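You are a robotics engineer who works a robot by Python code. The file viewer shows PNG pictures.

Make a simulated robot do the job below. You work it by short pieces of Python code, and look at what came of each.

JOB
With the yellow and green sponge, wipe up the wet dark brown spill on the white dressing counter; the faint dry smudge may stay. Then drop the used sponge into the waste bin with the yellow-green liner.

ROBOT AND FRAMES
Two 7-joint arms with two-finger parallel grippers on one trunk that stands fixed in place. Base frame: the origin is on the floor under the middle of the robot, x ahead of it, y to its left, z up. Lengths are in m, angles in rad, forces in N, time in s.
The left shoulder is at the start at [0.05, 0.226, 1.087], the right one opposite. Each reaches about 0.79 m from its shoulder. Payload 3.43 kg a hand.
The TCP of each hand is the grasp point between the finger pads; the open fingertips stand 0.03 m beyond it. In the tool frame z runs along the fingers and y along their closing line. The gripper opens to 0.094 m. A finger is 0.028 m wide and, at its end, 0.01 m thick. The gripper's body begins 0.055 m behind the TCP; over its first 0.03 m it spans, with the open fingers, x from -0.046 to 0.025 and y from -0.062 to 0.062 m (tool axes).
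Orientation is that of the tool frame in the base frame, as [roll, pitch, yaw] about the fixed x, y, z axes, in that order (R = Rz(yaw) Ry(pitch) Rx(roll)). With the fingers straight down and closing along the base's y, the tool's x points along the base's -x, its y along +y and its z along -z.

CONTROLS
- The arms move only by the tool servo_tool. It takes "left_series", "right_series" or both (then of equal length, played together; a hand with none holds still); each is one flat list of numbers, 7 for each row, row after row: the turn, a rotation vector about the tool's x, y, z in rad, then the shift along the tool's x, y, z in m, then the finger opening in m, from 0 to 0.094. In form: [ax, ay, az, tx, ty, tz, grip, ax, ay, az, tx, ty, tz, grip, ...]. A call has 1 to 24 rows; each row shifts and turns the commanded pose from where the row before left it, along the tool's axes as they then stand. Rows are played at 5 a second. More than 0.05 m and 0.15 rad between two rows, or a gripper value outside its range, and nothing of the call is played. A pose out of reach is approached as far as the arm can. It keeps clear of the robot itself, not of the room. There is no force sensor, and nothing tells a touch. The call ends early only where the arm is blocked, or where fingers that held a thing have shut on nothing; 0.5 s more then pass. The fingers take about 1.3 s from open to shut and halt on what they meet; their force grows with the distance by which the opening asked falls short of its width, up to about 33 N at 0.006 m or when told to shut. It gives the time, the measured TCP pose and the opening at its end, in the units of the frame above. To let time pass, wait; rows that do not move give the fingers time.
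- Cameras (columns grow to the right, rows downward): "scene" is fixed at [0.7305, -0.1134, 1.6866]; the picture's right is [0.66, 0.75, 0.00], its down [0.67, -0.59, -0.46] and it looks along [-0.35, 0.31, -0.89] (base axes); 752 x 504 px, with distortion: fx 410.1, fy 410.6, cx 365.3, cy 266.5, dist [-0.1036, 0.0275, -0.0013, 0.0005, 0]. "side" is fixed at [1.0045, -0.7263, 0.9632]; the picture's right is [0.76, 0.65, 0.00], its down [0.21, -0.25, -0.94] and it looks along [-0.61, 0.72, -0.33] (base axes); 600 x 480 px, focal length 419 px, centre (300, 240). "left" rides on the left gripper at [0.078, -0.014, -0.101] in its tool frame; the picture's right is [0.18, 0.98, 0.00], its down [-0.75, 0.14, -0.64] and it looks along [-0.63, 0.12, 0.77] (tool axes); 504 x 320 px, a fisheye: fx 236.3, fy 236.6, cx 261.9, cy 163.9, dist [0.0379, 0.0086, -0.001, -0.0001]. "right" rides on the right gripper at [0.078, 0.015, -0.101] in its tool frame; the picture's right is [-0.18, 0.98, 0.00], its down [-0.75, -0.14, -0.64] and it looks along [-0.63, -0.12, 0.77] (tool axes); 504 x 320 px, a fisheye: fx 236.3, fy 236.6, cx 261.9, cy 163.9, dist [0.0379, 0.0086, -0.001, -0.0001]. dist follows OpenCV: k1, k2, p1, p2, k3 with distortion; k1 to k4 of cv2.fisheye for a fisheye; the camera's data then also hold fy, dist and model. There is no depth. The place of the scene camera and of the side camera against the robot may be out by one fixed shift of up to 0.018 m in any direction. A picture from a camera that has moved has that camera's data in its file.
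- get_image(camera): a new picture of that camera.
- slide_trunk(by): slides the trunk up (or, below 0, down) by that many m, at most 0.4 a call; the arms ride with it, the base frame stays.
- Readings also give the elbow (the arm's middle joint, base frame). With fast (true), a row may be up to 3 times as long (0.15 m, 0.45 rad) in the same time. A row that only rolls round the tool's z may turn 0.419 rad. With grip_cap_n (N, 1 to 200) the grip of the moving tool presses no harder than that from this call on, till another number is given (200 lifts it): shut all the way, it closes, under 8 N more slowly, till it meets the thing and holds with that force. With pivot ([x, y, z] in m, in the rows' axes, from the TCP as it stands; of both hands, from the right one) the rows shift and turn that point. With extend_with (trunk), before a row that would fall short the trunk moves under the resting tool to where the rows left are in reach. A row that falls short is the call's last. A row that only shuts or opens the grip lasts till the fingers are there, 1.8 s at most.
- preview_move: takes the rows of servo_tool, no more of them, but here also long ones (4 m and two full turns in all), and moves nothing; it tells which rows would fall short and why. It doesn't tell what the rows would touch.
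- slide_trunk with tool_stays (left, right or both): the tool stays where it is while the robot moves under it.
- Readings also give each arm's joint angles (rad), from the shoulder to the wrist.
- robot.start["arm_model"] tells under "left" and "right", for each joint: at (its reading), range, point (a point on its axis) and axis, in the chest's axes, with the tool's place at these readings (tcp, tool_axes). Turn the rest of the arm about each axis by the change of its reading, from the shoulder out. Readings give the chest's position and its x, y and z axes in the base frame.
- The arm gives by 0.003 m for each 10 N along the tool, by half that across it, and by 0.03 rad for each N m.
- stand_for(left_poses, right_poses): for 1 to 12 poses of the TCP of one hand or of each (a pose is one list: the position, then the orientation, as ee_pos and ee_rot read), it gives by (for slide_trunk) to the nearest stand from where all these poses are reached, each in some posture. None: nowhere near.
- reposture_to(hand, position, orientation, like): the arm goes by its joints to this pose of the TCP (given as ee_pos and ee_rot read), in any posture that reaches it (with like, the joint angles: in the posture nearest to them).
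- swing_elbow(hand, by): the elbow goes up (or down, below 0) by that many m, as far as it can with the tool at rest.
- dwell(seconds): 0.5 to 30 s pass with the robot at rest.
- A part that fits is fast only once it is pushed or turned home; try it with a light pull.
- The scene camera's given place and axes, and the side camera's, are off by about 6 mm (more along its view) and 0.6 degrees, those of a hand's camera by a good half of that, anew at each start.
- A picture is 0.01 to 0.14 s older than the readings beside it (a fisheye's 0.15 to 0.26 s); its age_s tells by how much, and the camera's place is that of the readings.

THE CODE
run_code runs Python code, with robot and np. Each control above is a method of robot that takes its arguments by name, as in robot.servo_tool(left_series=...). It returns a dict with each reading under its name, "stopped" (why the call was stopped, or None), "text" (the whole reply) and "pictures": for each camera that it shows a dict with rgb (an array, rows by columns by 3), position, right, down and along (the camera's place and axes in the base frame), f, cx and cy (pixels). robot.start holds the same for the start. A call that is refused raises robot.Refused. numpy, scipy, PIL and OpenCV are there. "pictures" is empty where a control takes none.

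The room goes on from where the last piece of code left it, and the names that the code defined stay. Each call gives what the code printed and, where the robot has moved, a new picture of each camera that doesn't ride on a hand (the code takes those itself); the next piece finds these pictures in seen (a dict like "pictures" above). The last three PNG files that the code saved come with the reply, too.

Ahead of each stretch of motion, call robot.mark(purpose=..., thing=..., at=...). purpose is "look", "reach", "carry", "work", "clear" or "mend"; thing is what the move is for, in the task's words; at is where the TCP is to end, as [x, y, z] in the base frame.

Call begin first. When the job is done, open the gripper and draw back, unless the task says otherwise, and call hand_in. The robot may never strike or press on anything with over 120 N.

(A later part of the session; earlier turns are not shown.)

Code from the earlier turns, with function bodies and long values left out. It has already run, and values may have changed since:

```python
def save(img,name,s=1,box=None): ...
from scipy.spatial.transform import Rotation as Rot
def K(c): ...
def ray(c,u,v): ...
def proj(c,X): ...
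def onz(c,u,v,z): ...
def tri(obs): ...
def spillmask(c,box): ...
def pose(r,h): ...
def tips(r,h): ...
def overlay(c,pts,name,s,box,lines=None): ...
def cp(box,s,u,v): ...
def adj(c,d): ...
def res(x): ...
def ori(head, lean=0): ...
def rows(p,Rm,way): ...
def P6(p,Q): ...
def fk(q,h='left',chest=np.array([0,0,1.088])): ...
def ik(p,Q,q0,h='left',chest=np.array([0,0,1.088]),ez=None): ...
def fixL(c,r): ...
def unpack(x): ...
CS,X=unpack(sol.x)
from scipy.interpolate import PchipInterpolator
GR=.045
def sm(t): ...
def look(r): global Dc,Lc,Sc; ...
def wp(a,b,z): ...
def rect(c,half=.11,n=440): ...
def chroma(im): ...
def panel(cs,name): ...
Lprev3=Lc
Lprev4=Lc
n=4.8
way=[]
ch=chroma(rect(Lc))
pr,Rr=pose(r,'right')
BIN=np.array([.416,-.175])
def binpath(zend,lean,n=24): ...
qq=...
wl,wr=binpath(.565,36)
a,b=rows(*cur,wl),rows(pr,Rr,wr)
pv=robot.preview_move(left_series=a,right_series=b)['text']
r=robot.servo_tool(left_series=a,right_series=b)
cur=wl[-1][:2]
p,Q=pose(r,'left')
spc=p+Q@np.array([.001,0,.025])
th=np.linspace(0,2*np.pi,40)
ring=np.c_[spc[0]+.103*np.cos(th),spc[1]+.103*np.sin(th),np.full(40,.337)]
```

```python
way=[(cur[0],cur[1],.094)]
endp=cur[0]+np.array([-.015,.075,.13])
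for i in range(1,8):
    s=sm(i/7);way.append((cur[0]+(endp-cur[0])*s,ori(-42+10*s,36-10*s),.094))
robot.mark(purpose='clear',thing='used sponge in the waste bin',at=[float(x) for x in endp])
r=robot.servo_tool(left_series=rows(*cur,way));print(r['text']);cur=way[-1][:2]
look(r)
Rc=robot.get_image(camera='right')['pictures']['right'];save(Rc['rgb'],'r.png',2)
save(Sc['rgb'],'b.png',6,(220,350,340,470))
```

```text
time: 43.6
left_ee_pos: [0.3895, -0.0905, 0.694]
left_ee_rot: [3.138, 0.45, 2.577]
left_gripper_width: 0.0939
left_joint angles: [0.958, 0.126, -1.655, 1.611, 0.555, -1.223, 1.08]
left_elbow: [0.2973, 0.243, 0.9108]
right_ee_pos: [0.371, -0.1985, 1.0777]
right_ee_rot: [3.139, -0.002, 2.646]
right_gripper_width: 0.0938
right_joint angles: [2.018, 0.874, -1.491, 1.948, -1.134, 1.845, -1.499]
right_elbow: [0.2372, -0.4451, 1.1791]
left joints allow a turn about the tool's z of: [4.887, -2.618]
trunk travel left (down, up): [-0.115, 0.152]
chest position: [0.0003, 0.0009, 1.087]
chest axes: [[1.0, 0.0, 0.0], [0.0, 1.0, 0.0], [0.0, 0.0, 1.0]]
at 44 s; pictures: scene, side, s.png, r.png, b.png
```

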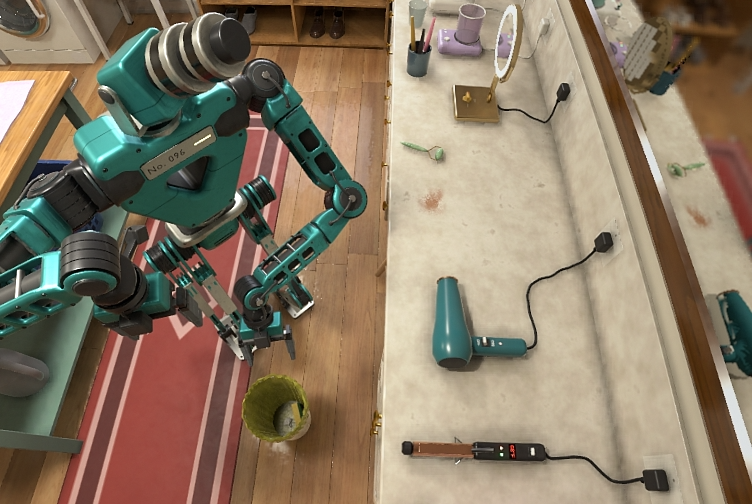

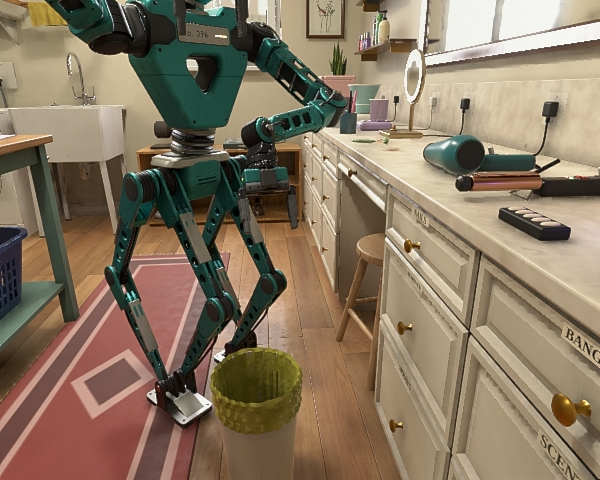

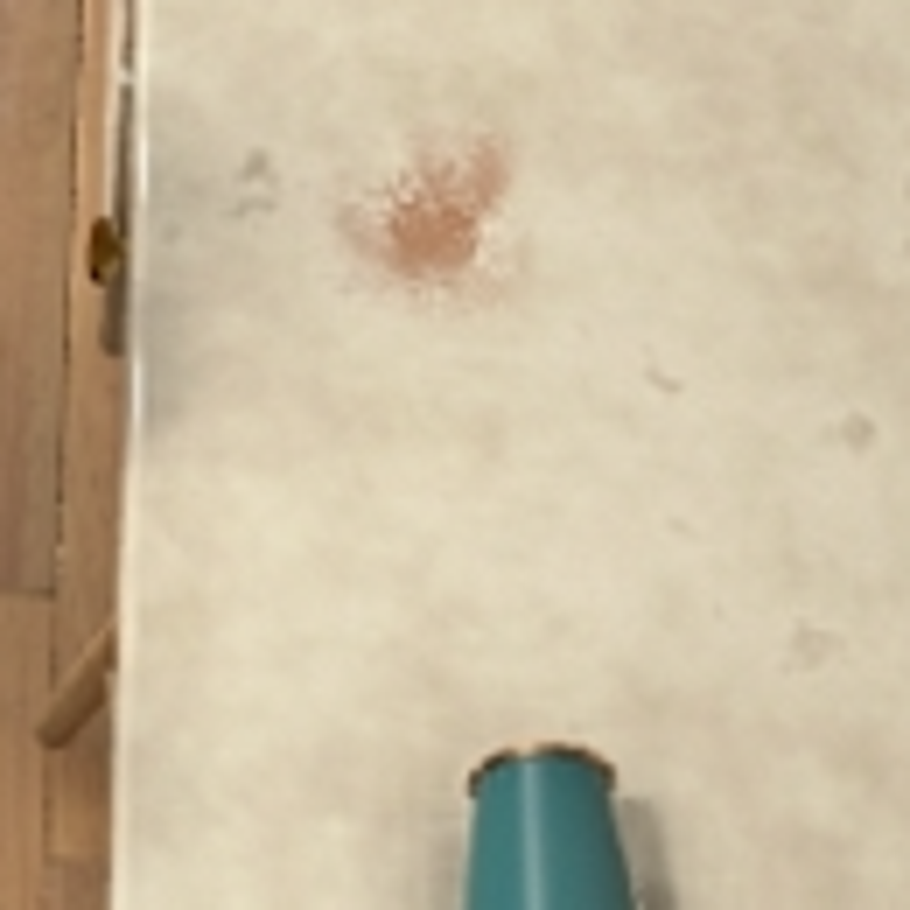

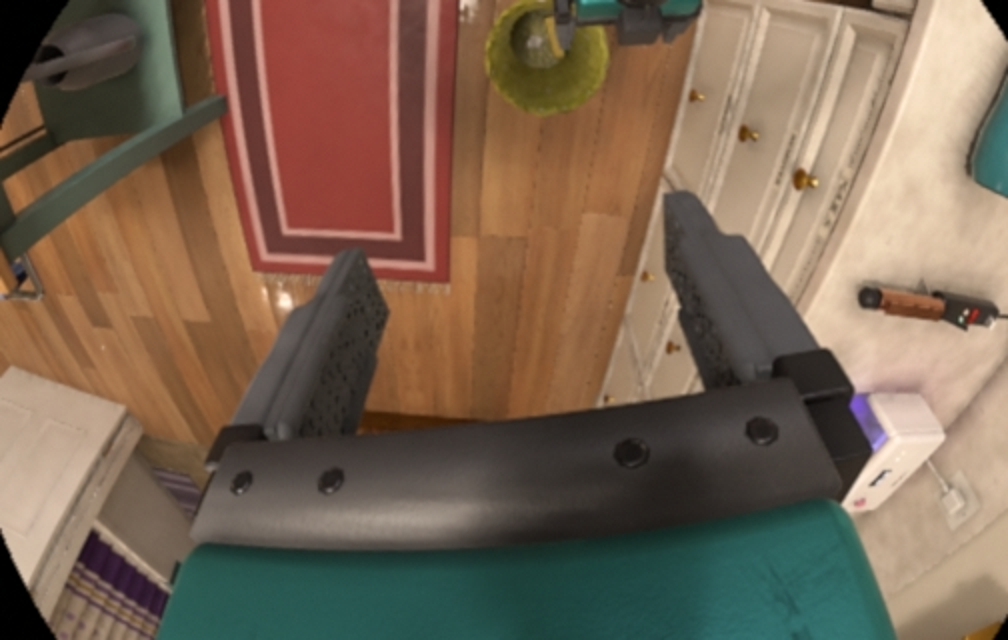

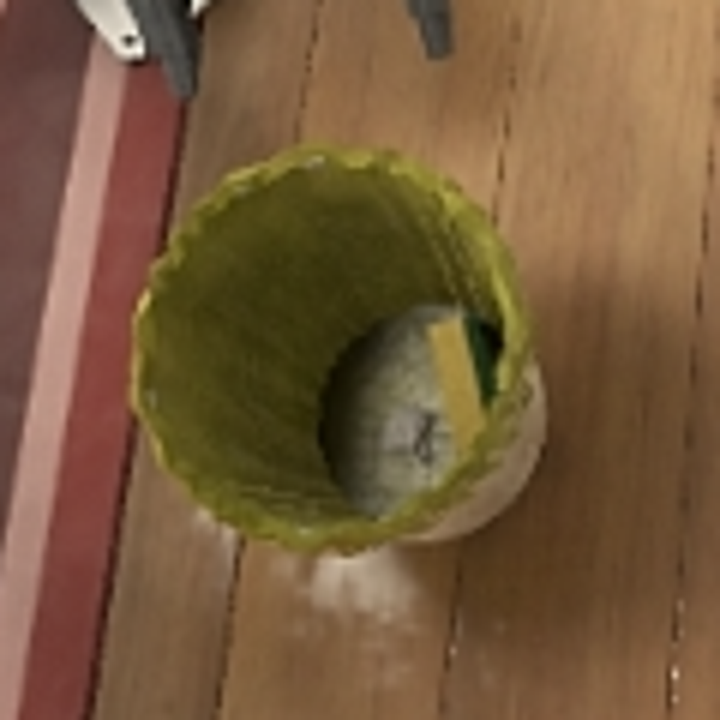

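Request:
hand_in()

```text
Handed in.
```

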